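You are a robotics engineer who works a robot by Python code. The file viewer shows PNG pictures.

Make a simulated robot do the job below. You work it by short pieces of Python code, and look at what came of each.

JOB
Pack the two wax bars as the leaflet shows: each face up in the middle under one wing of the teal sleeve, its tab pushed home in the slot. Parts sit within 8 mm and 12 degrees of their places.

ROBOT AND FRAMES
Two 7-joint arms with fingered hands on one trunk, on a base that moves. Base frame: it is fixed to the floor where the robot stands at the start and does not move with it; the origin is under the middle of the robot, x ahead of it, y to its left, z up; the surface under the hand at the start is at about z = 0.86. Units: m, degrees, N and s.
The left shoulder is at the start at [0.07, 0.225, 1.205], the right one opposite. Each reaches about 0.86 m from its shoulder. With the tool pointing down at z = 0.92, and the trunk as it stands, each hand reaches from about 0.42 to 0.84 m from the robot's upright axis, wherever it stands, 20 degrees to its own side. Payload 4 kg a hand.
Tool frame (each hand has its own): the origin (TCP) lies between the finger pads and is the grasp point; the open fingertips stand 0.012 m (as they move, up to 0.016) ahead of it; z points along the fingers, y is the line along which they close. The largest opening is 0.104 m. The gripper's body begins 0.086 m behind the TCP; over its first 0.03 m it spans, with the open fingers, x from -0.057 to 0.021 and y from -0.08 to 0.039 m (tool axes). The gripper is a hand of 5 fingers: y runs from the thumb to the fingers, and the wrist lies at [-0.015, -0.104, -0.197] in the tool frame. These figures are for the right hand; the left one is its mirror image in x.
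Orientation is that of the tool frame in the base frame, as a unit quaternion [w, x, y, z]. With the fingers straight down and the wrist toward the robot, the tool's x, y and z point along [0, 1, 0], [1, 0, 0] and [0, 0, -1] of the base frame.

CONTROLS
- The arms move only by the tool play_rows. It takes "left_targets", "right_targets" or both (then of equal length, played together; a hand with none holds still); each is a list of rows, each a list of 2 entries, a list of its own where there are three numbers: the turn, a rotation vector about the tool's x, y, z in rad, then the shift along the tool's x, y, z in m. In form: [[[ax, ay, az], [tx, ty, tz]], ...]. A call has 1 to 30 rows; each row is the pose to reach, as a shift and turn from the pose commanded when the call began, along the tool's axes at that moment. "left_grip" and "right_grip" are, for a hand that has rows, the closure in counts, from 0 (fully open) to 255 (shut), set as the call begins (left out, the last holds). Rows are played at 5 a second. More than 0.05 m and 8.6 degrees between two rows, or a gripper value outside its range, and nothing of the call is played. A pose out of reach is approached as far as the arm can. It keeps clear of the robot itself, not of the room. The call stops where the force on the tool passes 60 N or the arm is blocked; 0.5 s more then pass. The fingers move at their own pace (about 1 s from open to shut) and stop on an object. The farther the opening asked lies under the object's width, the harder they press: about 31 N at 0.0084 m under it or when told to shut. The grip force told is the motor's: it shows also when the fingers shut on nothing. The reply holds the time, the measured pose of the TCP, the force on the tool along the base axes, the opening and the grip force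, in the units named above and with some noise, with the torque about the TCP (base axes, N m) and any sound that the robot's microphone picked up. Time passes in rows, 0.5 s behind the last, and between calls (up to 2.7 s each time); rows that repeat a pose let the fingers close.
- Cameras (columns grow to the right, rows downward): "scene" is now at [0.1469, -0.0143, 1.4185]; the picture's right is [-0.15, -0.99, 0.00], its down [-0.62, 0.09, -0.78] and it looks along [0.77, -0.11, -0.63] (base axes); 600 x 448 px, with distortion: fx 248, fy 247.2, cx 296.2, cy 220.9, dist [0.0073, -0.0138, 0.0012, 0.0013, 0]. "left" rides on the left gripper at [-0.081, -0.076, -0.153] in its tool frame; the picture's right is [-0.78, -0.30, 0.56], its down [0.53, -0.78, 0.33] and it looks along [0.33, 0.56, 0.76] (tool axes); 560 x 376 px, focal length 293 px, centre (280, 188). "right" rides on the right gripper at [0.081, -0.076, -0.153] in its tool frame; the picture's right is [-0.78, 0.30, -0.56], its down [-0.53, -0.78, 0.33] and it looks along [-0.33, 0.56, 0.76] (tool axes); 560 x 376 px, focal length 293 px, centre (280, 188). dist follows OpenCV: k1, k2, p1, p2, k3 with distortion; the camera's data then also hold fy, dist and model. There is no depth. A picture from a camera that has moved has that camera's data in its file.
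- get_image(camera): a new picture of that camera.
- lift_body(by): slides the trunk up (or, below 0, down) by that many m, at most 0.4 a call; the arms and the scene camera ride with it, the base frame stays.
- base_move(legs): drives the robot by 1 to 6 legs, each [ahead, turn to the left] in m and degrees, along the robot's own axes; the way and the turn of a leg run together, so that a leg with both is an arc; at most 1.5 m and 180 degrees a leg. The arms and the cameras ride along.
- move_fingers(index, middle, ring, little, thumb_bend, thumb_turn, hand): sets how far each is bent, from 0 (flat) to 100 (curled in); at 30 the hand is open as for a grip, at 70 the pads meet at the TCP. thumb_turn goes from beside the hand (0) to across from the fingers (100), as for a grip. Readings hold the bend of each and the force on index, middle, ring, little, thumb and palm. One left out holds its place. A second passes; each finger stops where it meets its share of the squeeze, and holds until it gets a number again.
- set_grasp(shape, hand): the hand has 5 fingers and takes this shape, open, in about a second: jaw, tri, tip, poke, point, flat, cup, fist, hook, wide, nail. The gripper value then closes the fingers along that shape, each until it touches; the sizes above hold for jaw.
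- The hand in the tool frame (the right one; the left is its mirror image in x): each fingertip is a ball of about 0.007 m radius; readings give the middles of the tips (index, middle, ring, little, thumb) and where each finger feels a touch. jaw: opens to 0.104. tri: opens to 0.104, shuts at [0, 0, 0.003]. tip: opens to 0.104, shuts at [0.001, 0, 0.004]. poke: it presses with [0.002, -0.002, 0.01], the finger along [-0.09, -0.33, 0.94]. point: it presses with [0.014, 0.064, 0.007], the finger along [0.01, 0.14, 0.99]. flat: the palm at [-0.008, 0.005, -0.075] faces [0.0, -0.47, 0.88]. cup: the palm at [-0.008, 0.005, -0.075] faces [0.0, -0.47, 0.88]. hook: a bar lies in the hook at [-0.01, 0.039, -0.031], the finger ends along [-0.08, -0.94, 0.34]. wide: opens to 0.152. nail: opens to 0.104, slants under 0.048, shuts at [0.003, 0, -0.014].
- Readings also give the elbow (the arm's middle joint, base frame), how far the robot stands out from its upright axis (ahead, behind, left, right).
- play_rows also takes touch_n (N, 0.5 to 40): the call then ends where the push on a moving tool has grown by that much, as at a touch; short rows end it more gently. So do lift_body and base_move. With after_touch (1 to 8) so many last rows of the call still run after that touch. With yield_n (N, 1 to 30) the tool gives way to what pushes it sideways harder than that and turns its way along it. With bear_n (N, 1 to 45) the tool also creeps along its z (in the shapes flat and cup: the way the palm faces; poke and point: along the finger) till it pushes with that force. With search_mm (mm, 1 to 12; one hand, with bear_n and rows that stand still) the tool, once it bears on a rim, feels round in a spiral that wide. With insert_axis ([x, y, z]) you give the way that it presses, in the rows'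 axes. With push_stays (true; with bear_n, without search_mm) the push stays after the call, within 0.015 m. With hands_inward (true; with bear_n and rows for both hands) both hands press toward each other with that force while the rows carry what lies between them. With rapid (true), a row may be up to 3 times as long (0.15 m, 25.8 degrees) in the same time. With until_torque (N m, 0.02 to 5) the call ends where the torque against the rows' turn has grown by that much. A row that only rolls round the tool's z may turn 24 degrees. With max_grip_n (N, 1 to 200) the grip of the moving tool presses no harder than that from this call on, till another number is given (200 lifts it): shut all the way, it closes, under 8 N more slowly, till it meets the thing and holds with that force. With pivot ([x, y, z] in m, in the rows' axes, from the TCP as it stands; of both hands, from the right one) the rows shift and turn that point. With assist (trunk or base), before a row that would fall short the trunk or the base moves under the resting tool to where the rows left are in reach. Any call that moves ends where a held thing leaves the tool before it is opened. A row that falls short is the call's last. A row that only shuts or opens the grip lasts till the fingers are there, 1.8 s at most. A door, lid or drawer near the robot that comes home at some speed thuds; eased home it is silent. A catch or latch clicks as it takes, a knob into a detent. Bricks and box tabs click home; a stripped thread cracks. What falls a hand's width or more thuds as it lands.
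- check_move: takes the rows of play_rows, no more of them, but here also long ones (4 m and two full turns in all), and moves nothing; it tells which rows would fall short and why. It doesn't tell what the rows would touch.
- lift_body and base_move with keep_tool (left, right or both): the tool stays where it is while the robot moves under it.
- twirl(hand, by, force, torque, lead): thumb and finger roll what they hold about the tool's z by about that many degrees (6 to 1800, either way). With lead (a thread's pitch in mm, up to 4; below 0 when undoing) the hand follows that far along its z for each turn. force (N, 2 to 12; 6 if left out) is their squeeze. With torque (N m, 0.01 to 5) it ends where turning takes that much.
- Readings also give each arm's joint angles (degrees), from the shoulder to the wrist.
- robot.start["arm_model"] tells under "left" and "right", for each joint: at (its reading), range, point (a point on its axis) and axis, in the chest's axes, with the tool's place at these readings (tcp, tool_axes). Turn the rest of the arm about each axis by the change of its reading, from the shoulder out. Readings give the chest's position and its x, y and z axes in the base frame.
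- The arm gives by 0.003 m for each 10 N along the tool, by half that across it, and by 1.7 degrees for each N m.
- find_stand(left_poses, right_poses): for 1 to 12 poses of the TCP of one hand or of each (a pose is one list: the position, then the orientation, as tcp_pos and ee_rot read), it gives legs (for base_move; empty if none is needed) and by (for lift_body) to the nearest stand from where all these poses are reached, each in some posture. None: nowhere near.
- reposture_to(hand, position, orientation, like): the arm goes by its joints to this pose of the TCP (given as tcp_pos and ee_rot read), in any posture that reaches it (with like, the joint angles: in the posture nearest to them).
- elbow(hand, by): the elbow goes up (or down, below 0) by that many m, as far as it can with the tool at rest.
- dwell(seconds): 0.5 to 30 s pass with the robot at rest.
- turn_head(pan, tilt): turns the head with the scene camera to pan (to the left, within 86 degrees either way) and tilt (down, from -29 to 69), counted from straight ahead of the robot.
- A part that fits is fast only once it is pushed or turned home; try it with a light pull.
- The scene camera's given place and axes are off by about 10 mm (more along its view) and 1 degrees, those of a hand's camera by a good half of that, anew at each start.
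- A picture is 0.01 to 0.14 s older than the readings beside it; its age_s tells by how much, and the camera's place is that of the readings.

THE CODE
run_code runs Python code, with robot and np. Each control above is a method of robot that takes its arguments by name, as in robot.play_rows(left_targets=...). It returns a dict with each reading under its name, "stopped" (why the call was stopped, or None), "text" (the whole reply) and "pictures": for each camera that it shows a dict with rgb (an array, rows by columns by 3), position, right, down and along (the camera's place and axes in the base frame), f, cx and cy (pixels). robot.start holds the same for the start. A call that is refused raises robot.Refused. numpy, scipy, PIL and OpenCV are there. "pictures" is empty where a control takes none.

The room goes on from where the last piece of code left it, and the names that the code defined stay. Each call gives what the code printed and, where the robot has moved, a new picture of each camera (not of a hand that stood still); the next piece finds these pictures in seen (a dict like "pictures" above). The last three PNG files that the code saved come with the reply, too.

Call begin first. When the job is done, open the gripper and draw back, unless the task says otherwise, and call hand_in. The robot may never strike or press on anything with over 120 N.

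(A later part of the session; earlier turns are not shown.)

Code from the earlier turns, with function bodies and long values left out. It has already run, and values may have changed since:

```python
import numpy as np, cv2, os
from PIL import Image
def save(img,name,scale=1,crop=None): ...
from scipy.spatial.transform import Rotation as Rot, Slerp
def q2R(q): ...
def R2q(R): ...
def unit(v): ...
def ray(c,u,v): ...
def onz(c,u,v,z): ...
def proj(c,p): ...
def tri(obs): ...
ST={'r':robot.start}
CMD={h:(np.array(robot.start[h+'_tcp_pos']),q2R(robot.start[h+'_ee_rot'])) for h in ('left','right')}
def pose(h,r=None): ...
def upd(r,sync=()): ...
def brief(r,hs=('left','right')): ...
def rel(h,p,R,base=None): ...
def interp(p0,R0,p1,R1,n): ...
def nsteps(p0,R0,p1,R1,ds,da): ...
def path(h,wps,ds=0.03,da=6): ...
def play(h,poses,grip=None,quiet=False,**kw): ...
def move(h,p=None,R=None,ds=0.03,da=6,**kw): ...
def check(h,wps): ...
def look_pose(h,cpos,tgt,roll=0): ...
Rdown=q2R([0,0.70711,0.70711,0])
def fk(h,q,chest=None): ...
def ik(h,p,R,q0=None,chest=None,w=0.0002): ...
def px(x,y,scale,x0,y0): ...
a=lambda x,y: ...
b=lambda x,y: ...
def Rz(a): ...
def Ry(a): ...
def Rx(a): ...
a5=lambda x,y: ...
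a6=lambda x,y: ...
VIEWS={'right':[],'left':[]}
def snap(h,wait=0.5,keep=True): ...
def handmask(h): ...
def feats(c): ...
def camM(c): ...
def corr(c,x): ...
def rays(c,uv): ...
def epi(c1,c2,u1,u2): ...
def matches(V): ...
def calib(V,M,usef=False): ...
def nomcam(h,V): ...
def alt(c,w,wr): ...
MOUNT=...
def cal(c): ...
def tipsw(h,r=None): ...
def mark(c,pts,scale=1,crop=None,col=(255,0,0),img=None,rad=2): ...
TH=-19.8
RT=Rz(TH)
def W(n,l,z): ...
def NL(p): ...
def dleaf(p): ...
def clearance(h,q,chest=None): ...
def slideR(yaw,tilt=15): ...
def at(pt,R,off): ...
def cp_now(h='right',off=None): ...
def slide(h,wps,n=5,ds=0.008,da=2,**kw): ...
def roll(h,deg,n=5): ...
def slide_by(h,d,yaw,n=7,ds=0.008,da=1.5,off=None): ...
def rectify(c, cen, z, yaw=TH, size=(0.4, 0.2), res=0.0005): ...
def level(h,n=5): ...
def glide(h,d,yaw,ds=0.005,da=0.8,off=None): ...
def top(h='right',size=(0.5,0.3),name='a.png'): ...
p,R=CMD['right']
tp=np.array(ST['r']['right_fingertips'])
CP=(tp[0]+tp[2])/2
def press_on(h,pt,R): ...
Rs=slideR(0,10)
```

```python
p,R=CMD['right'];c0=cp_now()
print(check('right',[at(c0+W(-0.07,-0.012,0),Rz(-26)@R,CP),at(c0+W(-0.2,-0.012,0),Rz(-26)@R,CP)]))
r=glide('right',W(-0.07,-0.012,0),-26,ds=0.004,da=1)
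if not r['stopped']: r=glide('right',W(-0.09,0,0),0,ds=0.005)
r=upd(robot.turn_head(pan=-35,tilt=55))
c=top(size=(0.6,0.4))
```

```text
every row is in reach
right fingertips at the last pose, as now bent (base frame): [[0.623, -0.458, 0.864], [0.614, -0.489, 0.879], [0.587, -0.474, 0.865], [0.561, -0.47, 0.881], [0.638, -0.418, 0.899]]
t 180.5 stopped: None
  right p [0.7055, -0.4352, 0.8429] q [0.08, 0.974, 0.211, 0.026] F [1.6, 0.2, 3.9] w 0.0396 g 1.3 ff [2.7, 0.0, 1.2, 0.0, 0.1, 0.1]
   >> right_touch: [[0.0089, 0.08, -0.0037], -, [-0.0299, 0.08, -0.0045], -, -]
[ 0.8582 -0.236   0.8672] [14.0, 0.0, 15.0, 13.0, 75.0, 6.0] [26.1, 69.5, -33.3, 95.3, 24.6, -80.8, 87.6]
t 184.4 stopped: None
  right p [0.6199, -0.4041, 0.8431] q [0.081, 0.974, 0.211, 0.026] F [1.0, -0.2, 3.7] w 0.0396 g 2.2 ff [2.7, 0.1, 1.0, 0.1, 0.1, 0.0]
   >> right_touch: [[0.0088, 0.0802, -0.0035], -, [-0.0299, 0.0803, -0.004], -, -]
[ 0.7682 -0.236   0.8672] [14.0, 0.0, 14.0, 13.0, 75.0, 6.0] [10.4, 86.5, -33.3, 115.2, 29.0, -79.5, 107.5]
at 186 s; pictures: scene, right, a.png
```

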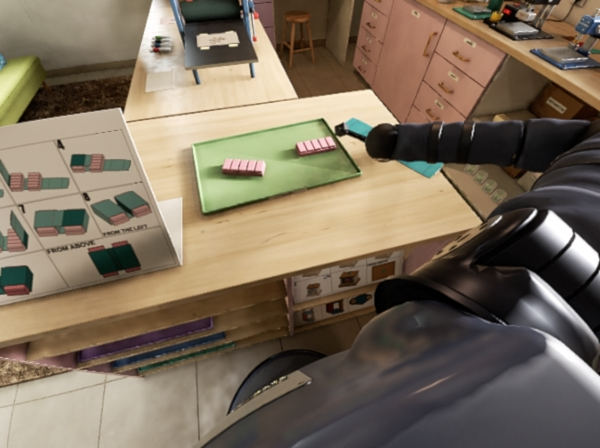

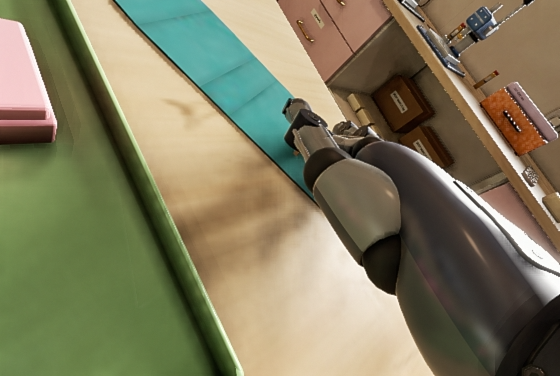

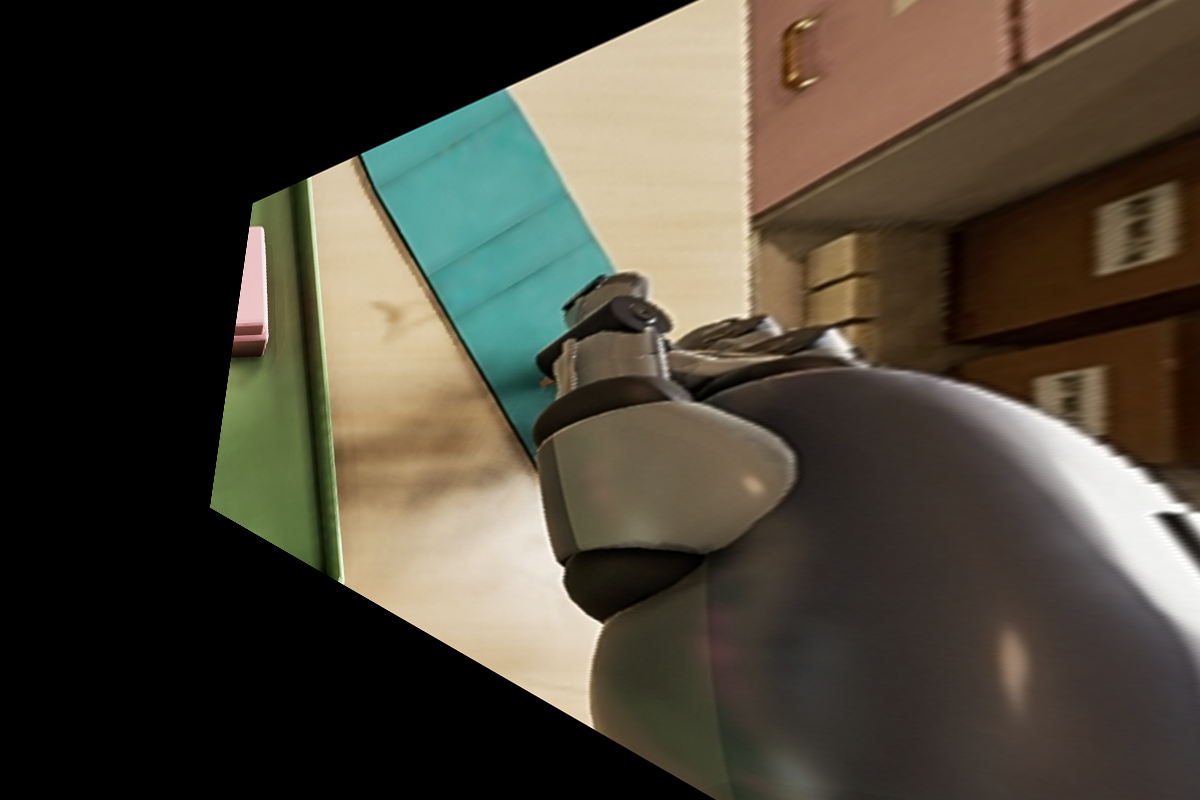

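```python
def release(h,up=0.05):
    r=upd(robot.move_fingers(index=10,ring=10,hand=h))
    p,R=CMD[h];r=move(h,p+[0,0,up],R,ds=0.012,quiet=True)
    r=upd(robot.move_fingers(index=12,ring=12,hand=h))
release('right')
r=move('right',[0.66,-0.25,1.05],Rz(-10)@Rdown)
r=upd(robot.lift_body(by=0.08),sync=('left','right'))
ims=[]
for pan in (-86,86):
    r=upd(robot.turn_head(pan=pan,tilt=45));ims.append(robot.get_image(camera='scene')['pictures']['scene']['rgb'])
save(np.hstack(ims),'a.png')
r=upd(robot.turn_head(pan=-20,tilt=50))
```

```text
t 192.8 stopped: None
  right p [0.6611, -0.2506, 1.0512] q [-0.001, 0.767, 0.642, -0.004] F [-0.4, 0.8, -0.3] w 0.0399 g 0.0 ff [0.0, 0.0, 0.0, 0.0, 0.1, 0.0]
at 201 s; pictures: scene, right, left, a.png
```

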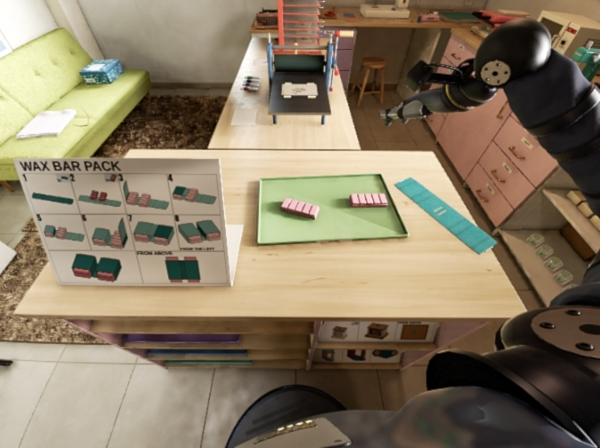

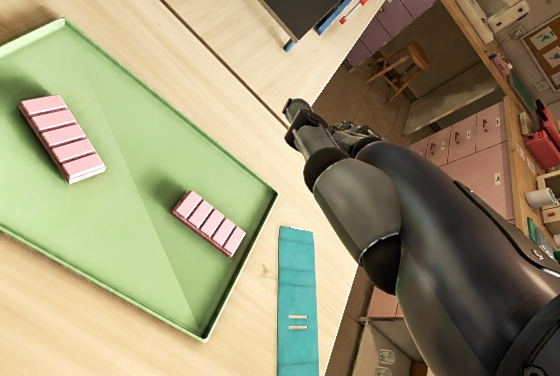

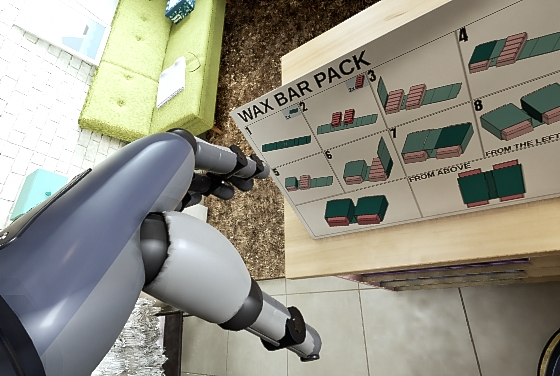

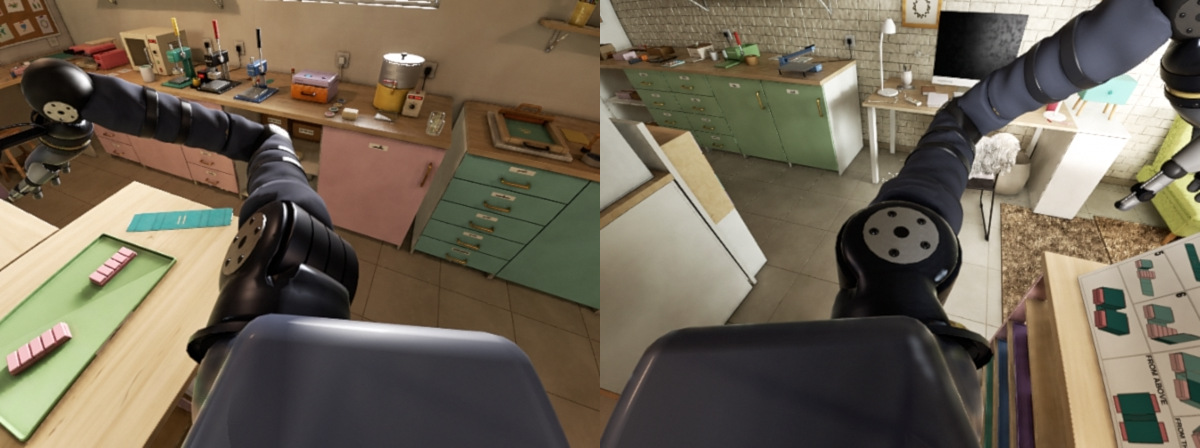

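```python
def goto(n,l,hd=TH):
    x,y,h=ST['r']['robot x, y, heading'];t=W(n,l,0);d=t[:2]-[x,y];dist=np.linalg.norm(d);a=np.degrees(np.arctan2(d[1],d[0]))
    wrap=lambda a:(a+180)%360-180
    if abs(wrap(a-h))>90: a=wrap(a+180);dist=-dist
    legs=[[0,wrap(a-h)],[dist,0],[0,wrap(hd-a)]];print(legs)
    r=upd(robot.base_move(legs=[[float(a),float(b)] for a,b in legs]),sync=('left','right'));brief(r);print(r['robot x, y, heading'],NL(r['robot x, y, heading']));return r
r=goto(-0.06,-0.06)
r=upd(robot.turn_head(pan=0,tilt=45))
```

```text
[[0, np.float64(33.33357164542062)], [np.float64(-0.3226484218522273), 0], [0, np.float64(-53.03357164542062)]]
t 207.5 stopped: None
  left p [0.398, 0.1003, 1.2391] q [0.001, 0.82, 0.572, 0.001] F [-0.3, -0.1, -0.4] w 0.1037 g 0.0 ff [0.1, 0.0, 0.1, 0.0, 0.0, 0.0]
  right p [0.2206, -0.5708, 1.1314] q [-0.001, 0.866, 0.5, -0.004] F [-0.5, 0.1, 0.2] w 0.0399 g 0.1 ff [0.0, 0.0, 0.0, 0.0, 0.0, 0.1]
[-0.0869, -0.0404, -19.7] [ -0.0681  -0.0674 -19.7   ]
at 209 s; pictures: scene, right, left
```

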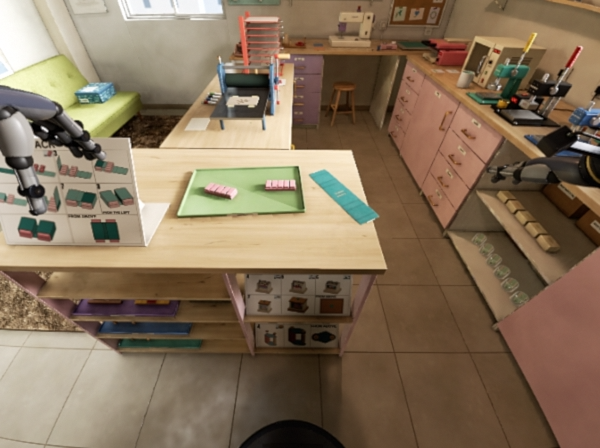

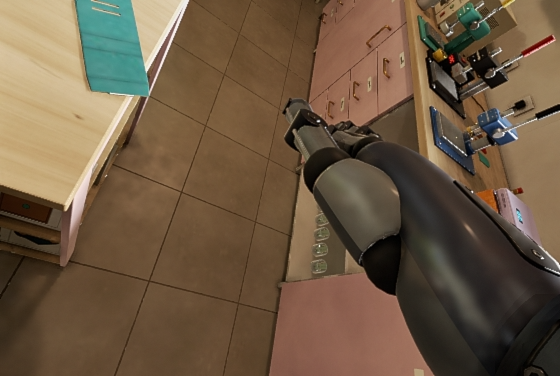

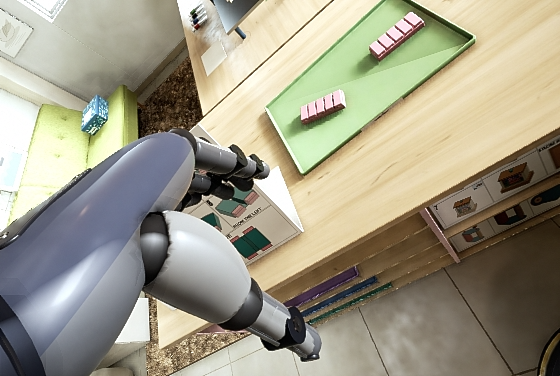

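```python
r=upd(robot.lift_body(by=-0.07),sync=('left','right'))
tp=np.array(ST['r']['right_fingertips']);print(tp);CP=(tp[0]+tp[2])/2
Rs=slideR(TH-25,10)
wps=[at(W(0.70,-0.27,1.0),Rs,CP),at(W(0.76,-0.24,0.95),Rs,CP)]
print(check('right',wps+[at(W(0.77,-0.235,0.867),Rs,CP),at(W(0.54,-0.25,0.867),Rs,CP),at(W(0.54,-0.15,0.867),Rz(60)@Rs,CP)]))
r=play('right',path('right',wps,ds=0.025,da=4))
c=top(size=(0.6,0.5))
```

```text
[[ 0.0086  0.0833 -0.0108]
 [-0.0104  0.1073 -0.0198]
 [-0.0305  0.084  -0.0116]
 [-0.0513  0.0691 -0.0295]
 [ 0.0398  0.0561 -0.0471]]
every row is in reach
right fingertips at the last pose, as now bent (base frame): [[0.452, -0.304, 0.867], [0.478, -0.318, 0.88], [0.463, -0.343, 0.867], [0.451, -0.368, 0.881], [0.412, -0.284, 0.899]]
t 214.3 stopped: None
  right p [0.5845, -0.418, 0.926] q [0.077, 0.92, 0.381, 0.044] F [-0.5, 0.9, -0.3] w 0.0399 g 0.1 ff [0.2, 0.1, 0.1, 0.0, 0.1, 0.0]
at 215 s; pictures: scene, right, left, a.png
```

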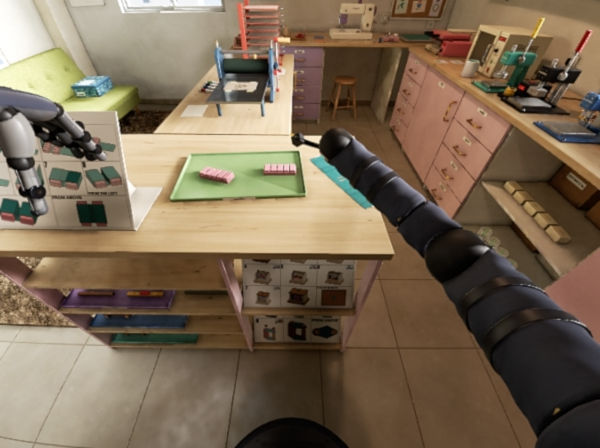

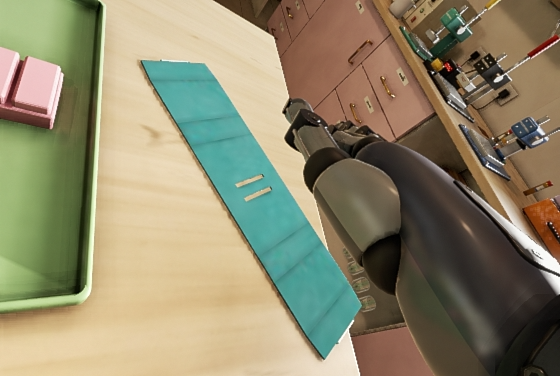

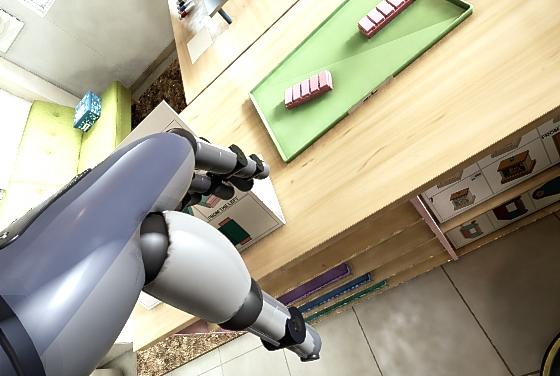

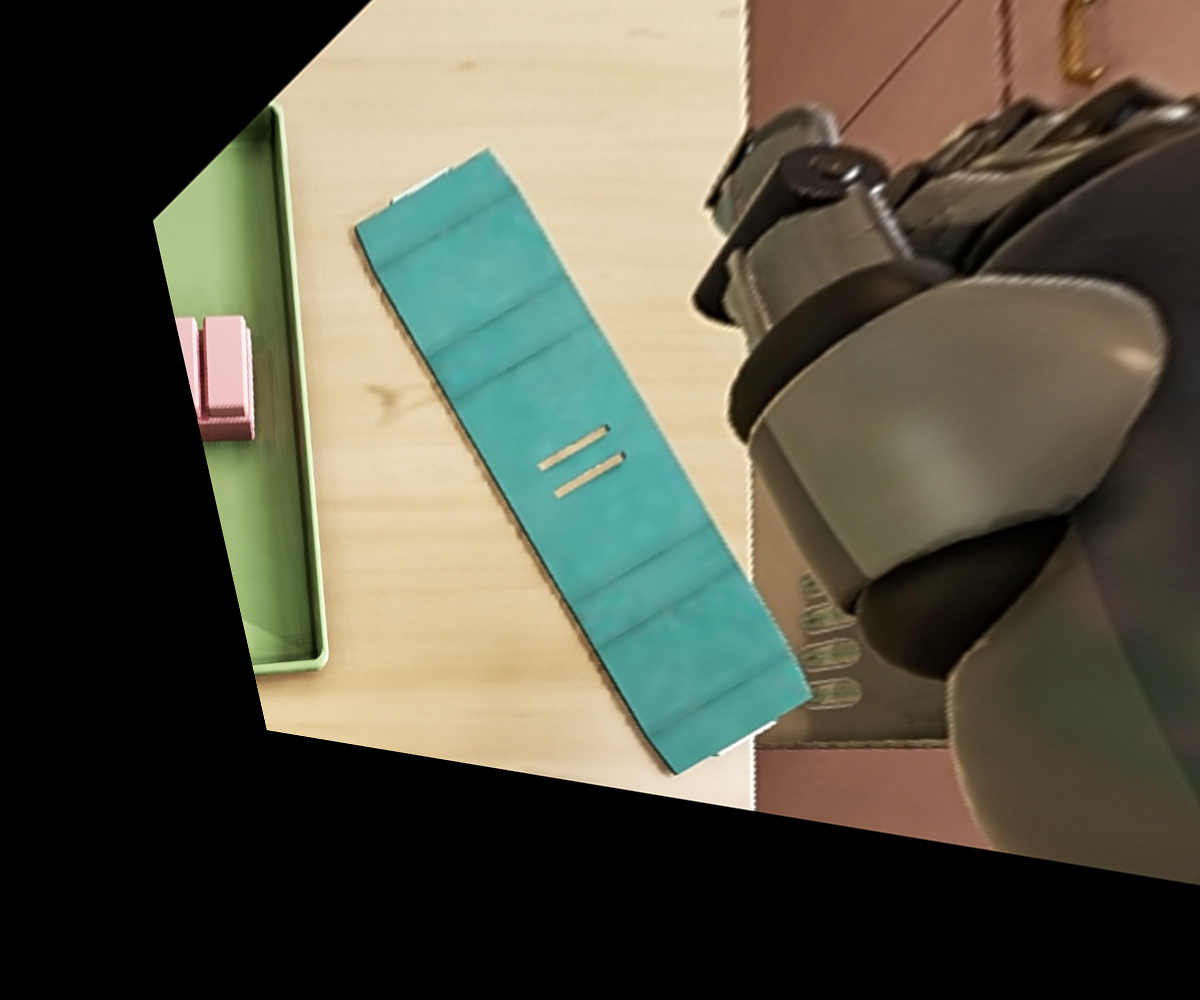

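```python
press_on('right',W(0.779,-0.231,0),Rs)
r=glide('right',W(-0.12,-0.012,-0.001),-2,ds=0.005)
c=top(size=(0.6,0.4))
```

```text
t 221.2 stopped: None
  right p [0.6047, -0.4175, 0.8428] q [0.082, 0.92, 0.381, 0.047] F [0.5, -1.7, 3.7] w 0.041 g 1.8 ff [1.0, 0.0, 2.6, 0.1, 0.1, 0.1]
   >> right_touch: [[0.0068, 0.08, -0.0033], -, [-0.0292, 0.0797, -0.004], -, -]
[13.0, 0.0, 15.0, 13.0, 75.0, 6.0] [[ 0.6645 -0.4667  0.8675]
 [ 0.639  -0.4935  0.8665]]
t 226.7 stopped: None
  right p [0.4926, -0.3848, 0.8439] q [0.083, 0.925, 0.368, 0.043] F [1.3, 0.5, 5.7] w 0.0422 g 2.2 ff [1.6, 0.1, 4.3, 0.0, 0.0, 0.0]
   >> right_touch: [[0.0047, 0.0791, -0.0028], -, [-0.0283, 0.0792, -0.004], -, -]
[ 0.6585 -0.2435  0.8681] [14.0, 0.0, 16.0, 13.0, 75.0, 6.0] [50.3, 17.3, -55.7, 83.8, 3.5, -87.9, 73.2]
at 227 s; pictures: scene, right, a.png
```

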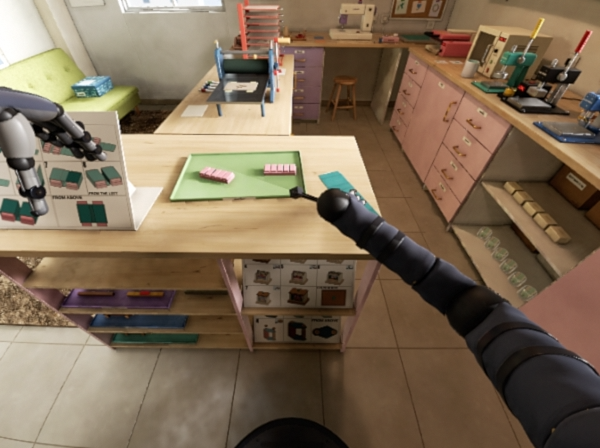

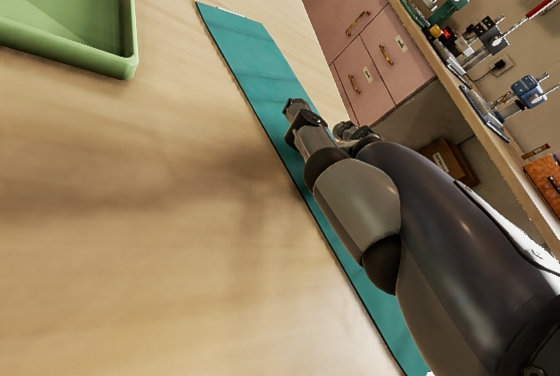

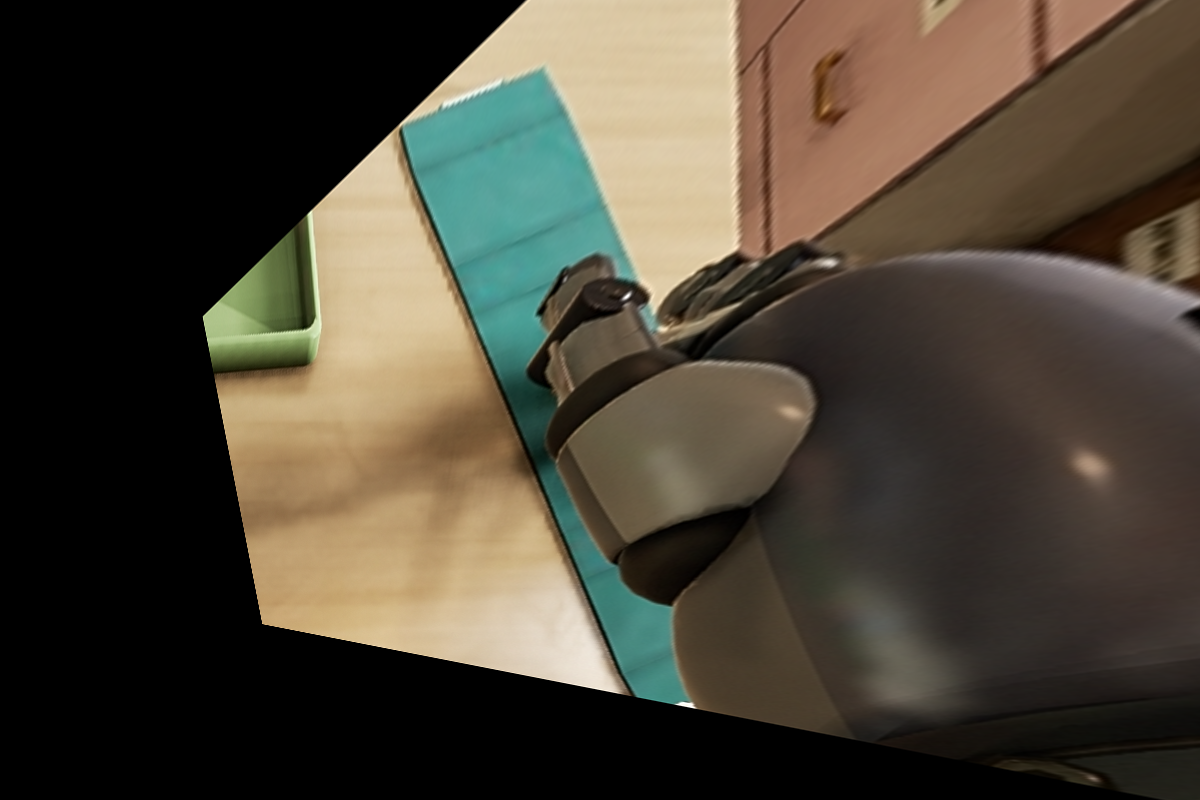

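```python
r=glide('right',W(-0.125,0.005,0),10,ds=0.005)
if not r['stopped']: r=glide('right',W(-0.008,0.02,0),22,ds=0.004,da=1.2)
c=top(size=(0.6,0.4))
```

```text
t 232.9 stopped: None
  right p [0.3639, -0.3478, 0.8441] q [0.074, 0.891, 0.444, 0.051] F [-0.4, -0.8, 2.4] w 0.0437 g 1.5 ff [0.8, 0.0, 1.8, 0.0, 0.0, 0.0]
   >> right_touch: [[0.0014, 0.0783, -0.0028], -, [-0.0289, 0.0804, -0.0042], -, -]
[ 0.5335 -0.2385  0.8681] [16.0, 0.0, 14.0, 13.0, 75.0, 6.0] [38.6, 31.3, -57.7, 117.0, 4.0, -96.4, 74.2]
t 237.1 stopped: None
  right p [0.3455, -0.3521, 0.845] q [0.065, 0.791, 0.604, 0.068] F [-0.5, -0.8, 3.7] w 0.0458 g 1.7 ff [0.7, 0.0, 2.7, 0.1, 0.1, 0.0]
   >> right_touch: [[-0.0018, 0.0773, -0.0029], -, [-0.0321, 0.0802, -0.0027], -, -]
[ 0.5255 -0.2185  0.8681] [17.0, 0.0, 14.0, 13.0, 75.0, 6.0] [37.3, 44.8, -57.0, 122.8, 15.6, -74.8, 61.5]
at 238 s; pictures: scene, right, a.png
```

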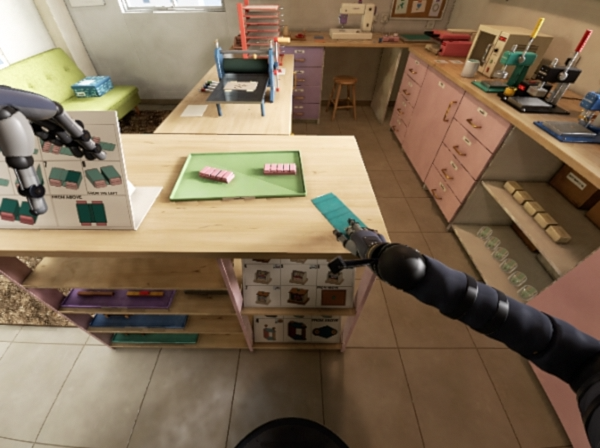

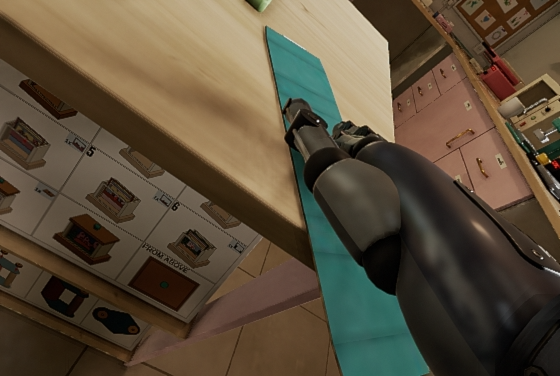

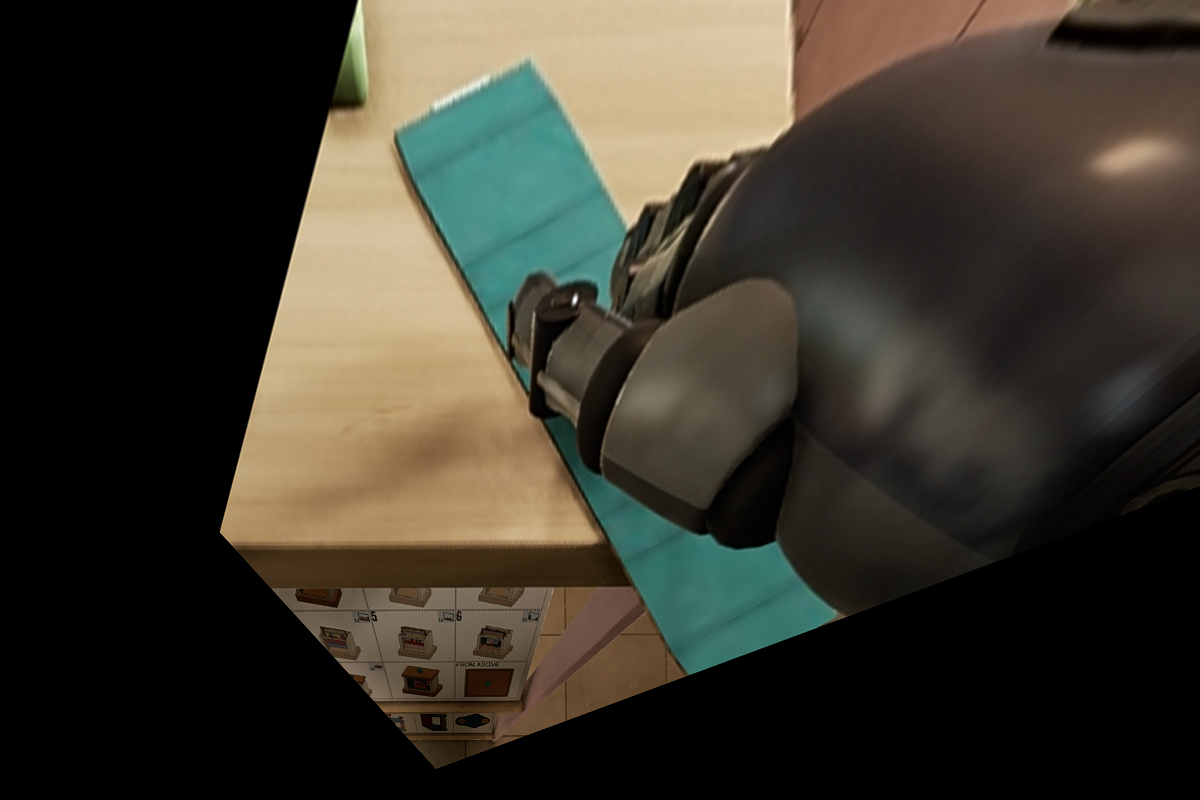

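```python
release('right',0.025)
tp=np.array(ST['r']['right_fingertips']);print(tp);CP=(tp[0]+tp[2])/2
Rs=slideR(TH-30,10)
press_on('right',W(0.537,-0.2245,0),Rs)
p,R=CMD['right'];r=move('right',p+[0,0,-0.002],R);print(r['right_bend'])
r=glide('right',W(-0.004,0.025,0),28,ds=0.004,da=1.0)
c=top(size=(0.6,0.4))
```

```text
[[ 0.0096  0.0835 -0.011 ]
 [-0.0104  0.1073 -0.0198]
 [-0.0306  0.0844 -0.012 ]
 [-0.0513  0.0691 -0.0295]
 [ 0.0394  0.0559 -0.047 ]]
t 248.6 stopped: None
  right p [0.3871, -0.3204, 0.8433] q [0.075, 0.936, 0.341, 0.042] F [0.0, -0.1, 3.3] w 0.0401 g 2.0 ff [0.9, 0.0, 2.3, 0.0, 0.1, 0.0]
   >> right_touch: [[0.0092, 0.0809, -0.0043], -, [-0.0305, 0.0813, -0.0053], -, -]
[13.0, 0.0, 13.0, 13.0, 75.0, 6.0] [[ 0.4444 -0.3755  0.8682]
 [ 0.4141 -0.4009  0.8668]]
t 249.2 stopped: None
  right p [0.3871, -0.3225, 0.844] q [0.077, 0.936, 0.342, 0.042] F [0.4, -0.4, 4.4] w 0.04 g 2.2 ff [1.3, 0.1, 2.9, 0.0, 0.1, 0.0]
   >> right_touch: [[0.0085, 0.0808, -0.0042], -, [-0.0308, 0.0816, -0.0052], -, -]
[13.0, 0.0, 13.0, 13.0, 75.0, 6.0]
t 255.1 stopped: None
  right p [0.3632, -0.3285, 0.8441] q [0.064, 0.827, 0.556, 0.062] F [-1.0, -1.8, 4.6] w 0.0403 g 2.4 ff [1.5, 0.0, 3.2, 0.0, 0.0, 0.1]
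   >> right_touch: [[0.0076, 0.0808, -0.0053], -, [-0.0338, 0.0818, -0.0062], -, -]
[ 0.5326 -0.1951  0.866 ] [12.0, 0.0, 12.0, 13.0, 75.0, 6.0] [39.4, 36.3, -59.4, 119.4, 10.5, -84.3, 66.9]
at 256 s; pictures: scene, right, a.png
```

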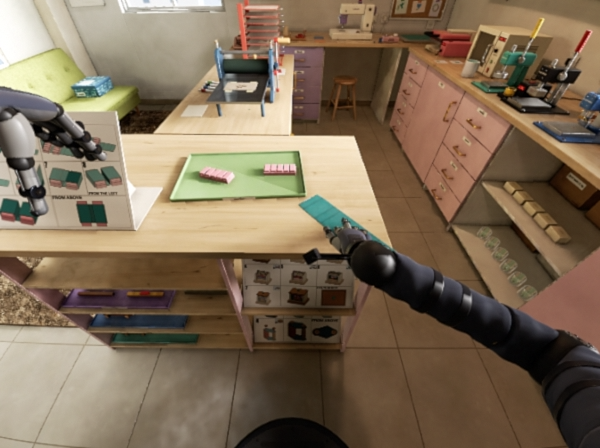

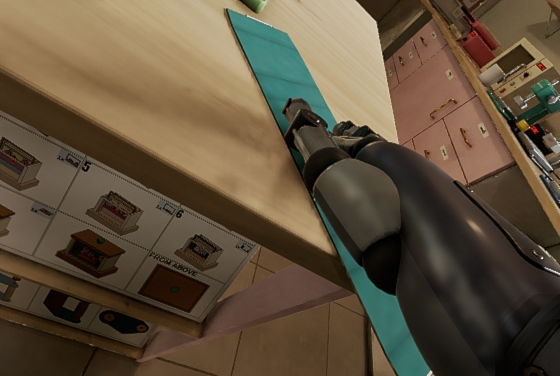

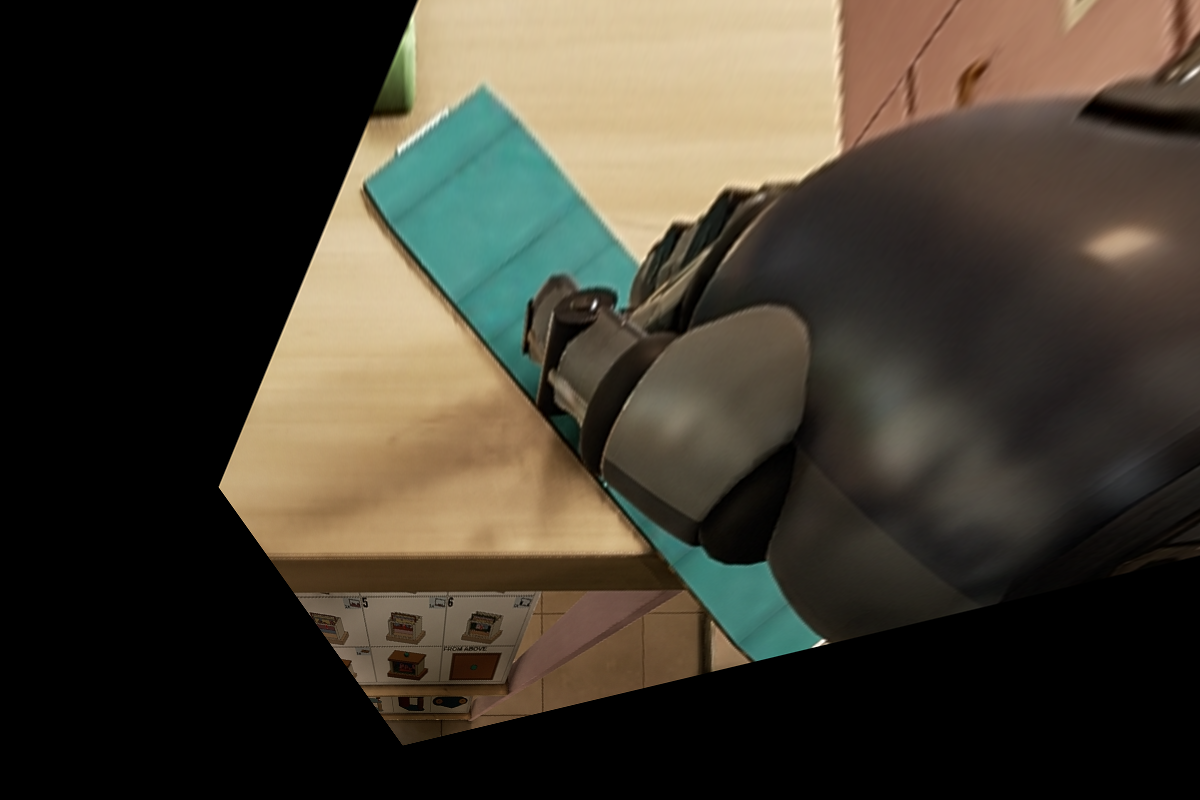

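```python
r=glide('right',W(-0.028,0.01,0),9,ds=0.004,da=1.0)
r=glide('right',W(0.0,0.10,0),28,ds=0.004,da=1.0)
c=top(size=(0.6,0.4))
```

```text
t 257.8 stopped: None
  right p [0.3359, -0.3198, 0.843] q [0.06, 0.779, 0.621, 0.065] F [0.7, -1.2, 2.7] w 0.0399 g 2.1 ff [1.1, 0.1, 2.6, 0.0, 0.0, 0.0]
   >> right_touch: [[0.0088, 0.0815, -0.0039], -, [-0.0317, 0.0816, -0.0048], -, -]
[ 0.5046 -0.1851  0.866 ] [12.0, 0.0, 12.0, 13.0, 75.0, 6.0] [37.3, 42.1, -59.6, 125.2, 13.7, -77.8, 62.1]
t 263.9 stopped: None
  right p [0.3644, -0.2645, 0.8444] q [0.041, 0.608, 0.789, 0.08] F [-1.3, -1.0, 3.4] w 0.041 g 2.1 ff [1.0, 0.0, 3.3, 0.0, 0.0, 0.0]
   >> right_touch: [[0.0067, 0.08, -0.0035], -, [-0.033, 0.082, -0.0053], -, -]
[ 0.5046 -0.0851  0.866 ] [13.0, 0.0, 12.0, 13.0, 75.0, 6.0] [45.7, 41.1, -64.7, 117.2, 32.9, -57.9, 38.2]
at 264 s; pictures: scene, right, a.png
```

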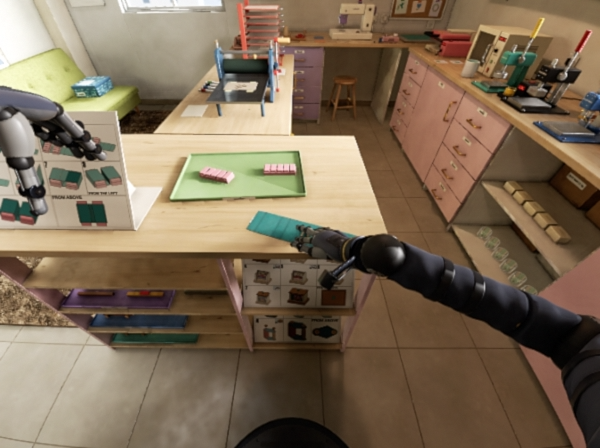

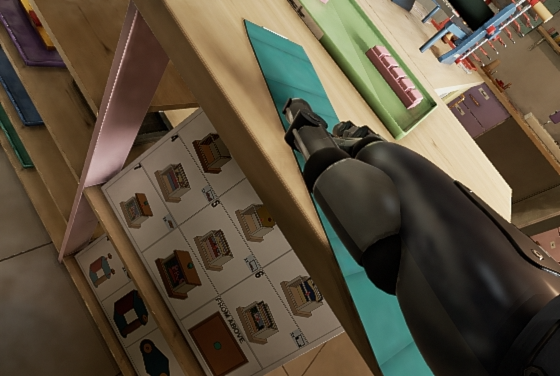

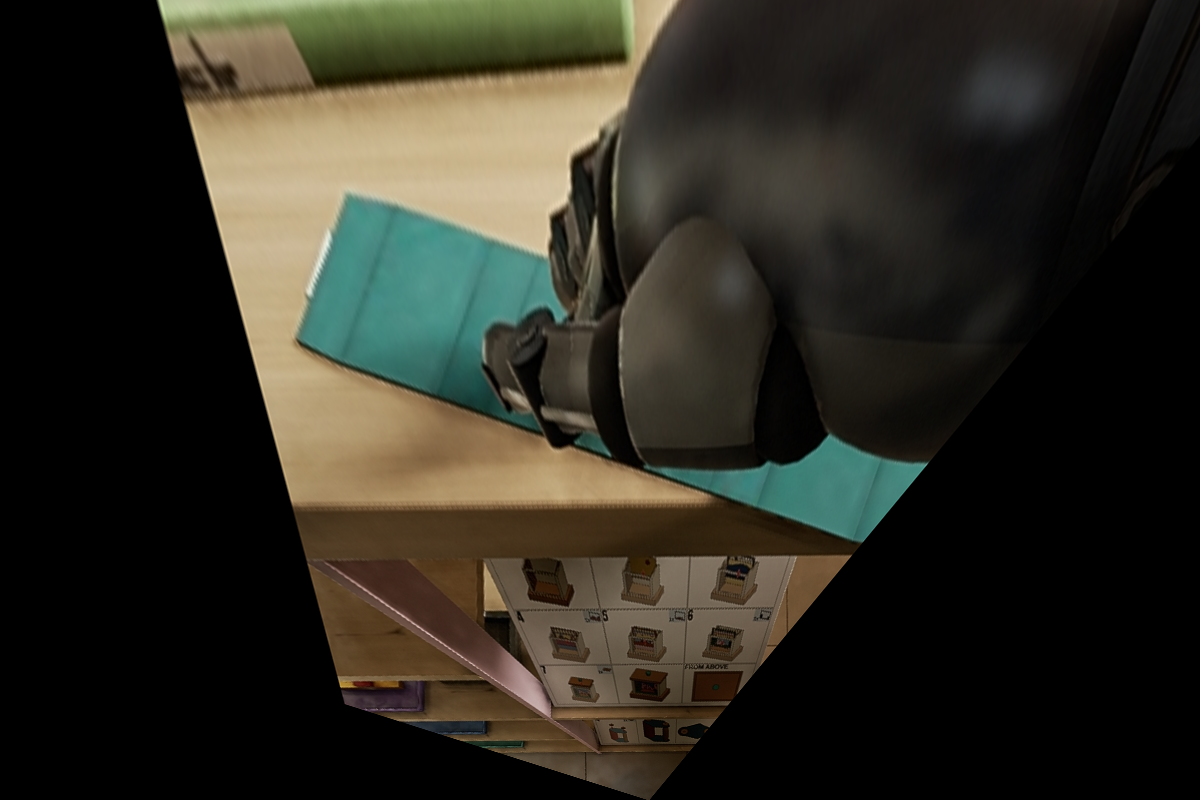

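```python
release('right',0.025)
tp=np.array(ST['r']['right_fingertips']);CP=(tp[0]+tp[2])/2
Rs=slideR(TH-8,10)
press_on('right',W(0.530,-0.100,0),Rs)
p,R=CMD['right'];r=move('right',p+[0,0,-0.002],R,quiet=True)
r=glide('right',W(-0.03,0.05,0),20,ds=0.003,da=1.0)
c=top(size=(0.6,0.4))
```

```text
t 275.7 stopped: None
  right p [0.4004, -0.234, 0.8423] q [0.096, 0.85, 0.518, 0.013] F [1.1, 0.5, 3.5] w 0.0402 g 1.3 ff [2.3, 0.0, 0.8, 0.0, 0.0, 0.1]
   >> right_touch: [[0.0095, 0.0807, -0.0058], -, [-0.0293, 0.0762, -0.0024], -, -]
[13.0, 0.0, 17.0, 13.0, 75.0, 6.0] [[ 0.4754 -0.2608  0.8654]
 [ 0.4537 -0.2937  0.8666]]
t 280.7 stopped: None
  right p [0.3781, -0.2006, 0.8437] q [0.095, 0.751, 0.652, 0.033] F [0.5, -1.0, 6.4] w 0.0416 g 2.5 ff [2.0, 0.0, 3.4, 0.0, 0.0, 0.0]
   >> right_touch: [[0.0071, 0.0809, -0.0054], -, [-0.0287, 0.0772, -0.0033], -, -]
[ 0.5    -0.0528  0.8627] [13.0, 0.0, 17.0, 13.0, 75.0, 6.0] [45.7, 19.9, -71.5, 114.9, 6.1, -90.0, 62.2]
at 281 s; pictures: scene, right, a.png
```

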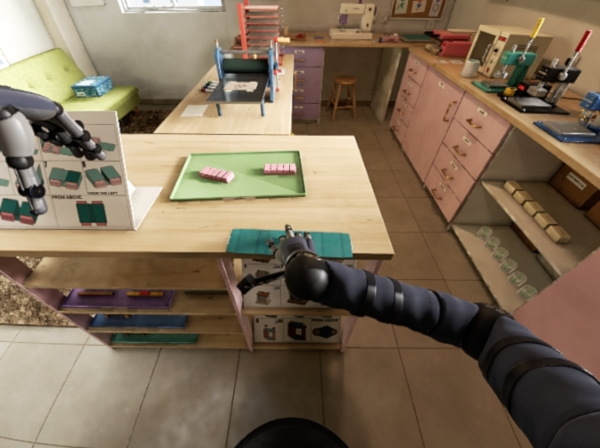

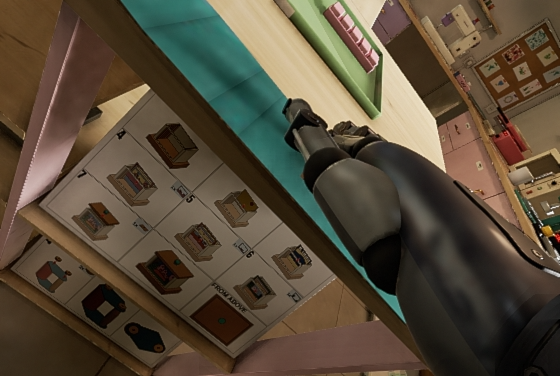

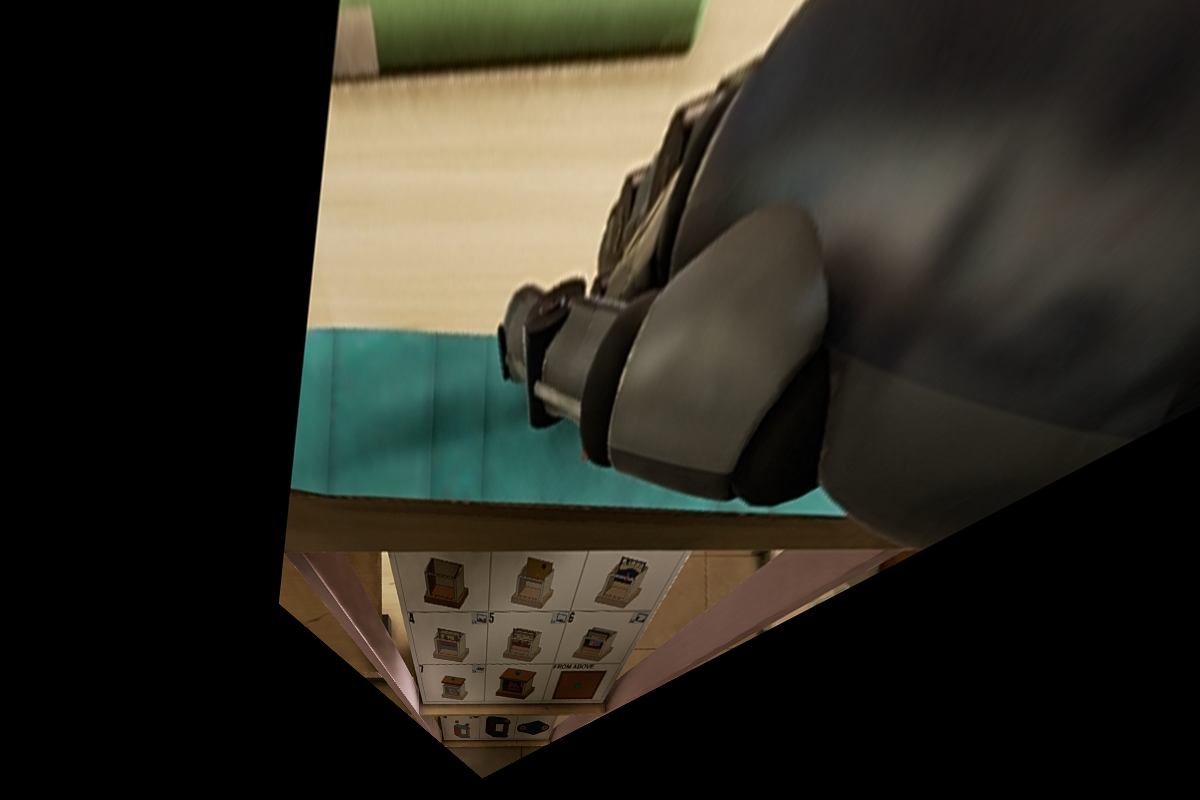

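```python
RD=RT@Rdown
vs=[(W(0.50,0.18,1.10),RD),(W(0.60,0.16,1.02),Rz(-20)@RD),(W(0.58,0.20,1.06),Rz(-55)@RD),(W(0.55,0.15,1.0),RT@Rz(-30)@Ry(-15)@Rdown),(W(0.52,0.18,1.08),RT@Rz(-20)@Rx(-22)@Rdown),(W(0.48,0.15,1.05),RT@Rz(10)@Ry(8)@Rdown),(W(0.52,0.17,0.98),Rz(-60)@RD)]
print(check('left',vs))
q=None
for p,R in vs:
    q,e1,e2,pts=ik('left',p,R,q);print(np.round(q),round(e1,4),NL(pts[3]),round(clearance('left',q),3),NL(p+R@MOUNT['left'][0]))
print(NL(pose('right')[0]+pose('right')[1]@MOUNT['right'][0]),NL(fk('right',ST['r']['right_joint angles'])[2][5]))
```

```text
every row is in reach
left fingertips at the last pose, as now bent (base frame): [[0.551, -0.074, 0.977], [0.568, -0.072, 0.976], [0.585, -0.07, 0.98], [0.599, -0.065, 0.998], [0.536, 0.042, 0.977]]
[ 81.  50. -53. 105.  63. -96.  45.] 0.0 [0.2249 0.3994 1.1373] 0.232 [0.4235 0.099  1.252 ]
[ 75.  40. -55.  81.  65. -76.  14.] 0.0 [0.258  0.3572 1.1042] 0.202 [0.5004 0.11   1.172 ]
[ 78.  40. -46.  66.  86. -88. -33.] 0.0 [0.2613 0.3566 1.119 ] 0.165 [0.4698 0.2162 1.212 ]
[ 52.  48. -37. 102.  62. -65.   7.] 0.0 [0.1915 0.3955 1.0331] 0.215 [0.4114 0.1365 1.127 ]
[ 65.  47. -32.  90.  82. -86.  18.] 0.0 [0.217  0.3933 1.0775] 0.215 [0.4419 0.1891 1.2513]
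[  71.   41.  -46.  107.   55. -110.   55.] 0.0 [0.2503 0.3624 1.0899] 0.252 [0.4403 0.0607 1.2112]
[ 56.  41. -32.  87.  80. -88. -30.] 0.0 [0.2234 0.3663 1.0337] 0.194 [0.4116 0.1958 1.132 ]
[0.3053 0.0104 0.9728] [ 0.2862 -0.09    1.0188]
at 281 s; pictures: scene
```

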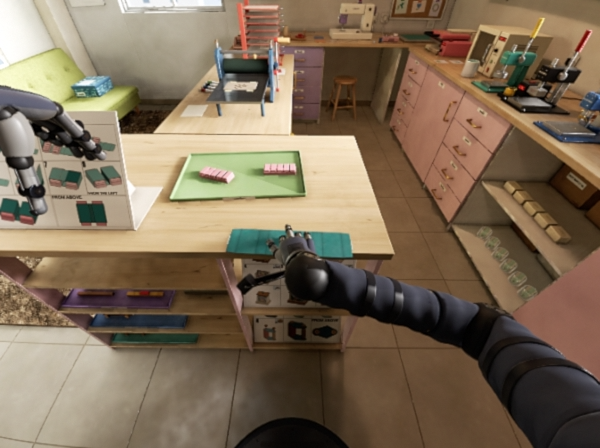

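```python
for p,R in vs:
    r=move('left',p,R,quiet=True)
    if r['stopped']: print(r['text']);break
    c=snap('left')
VL=VIEWS['left']
t,Rc=nomcam('left',VL);print(t,Rc)
ML=matches(VL);print([(i,j,len(a)) for i,j,a,b in ML])
XL=calib([alt(c,1,1) for c in VL],ML)
MOUNT['left']=(t+Rc@XL[3:6],Rc@Rot.from_rotvec(XL[:3]).as_matrix())
c=cal(VL[-1])
save(rectify(c,W(0.5,0,0),0.86,size=(0.6,0.3)),'a.png')
Image.fromarray(mark(c,tipsw('left'),3,(160,130,360,376))).save('b.png')
print(ST['r']['right_finger forces'])
```

```text
[-0.0813 -0.0769 -0.1514] [[-0.7761  0.5348  0.3341]
 [-0.2959 -0.7768  0.556 ]
 [ 0.5568  0.3326  0.7611]]
[(0, 1, 130), (0, 2, 67), (0, 3, 68), (0, 4, 92), (0, 5, 191), (0, 6, 47), (1, 2, 62), (1, 3, 77), (1, 4, 91), (1, 5, 61), (1, 6, 33), (2, 3, 86), (2, 4, 136), (2, 5, 48), (2, 6, 203), (3, 4, 58), (3, 5, 52), (3, 6, 113), (4, 5, 63), (4, 6, 72), (5, 6, 40)]
med0 0.621252865864256 med 0.31099836432077643 [ 0.0027 -0.0093 -0.0066  0.0045 -0.0003  0.0007] [0.0006 0.0006 0.0005 0.0004 0.0003 0.0002]
[3.8, 0.1, 1.5, 0.0, 0.1, 0.0]
at 298 s; pictures: scene, left, a.png, b.png
```

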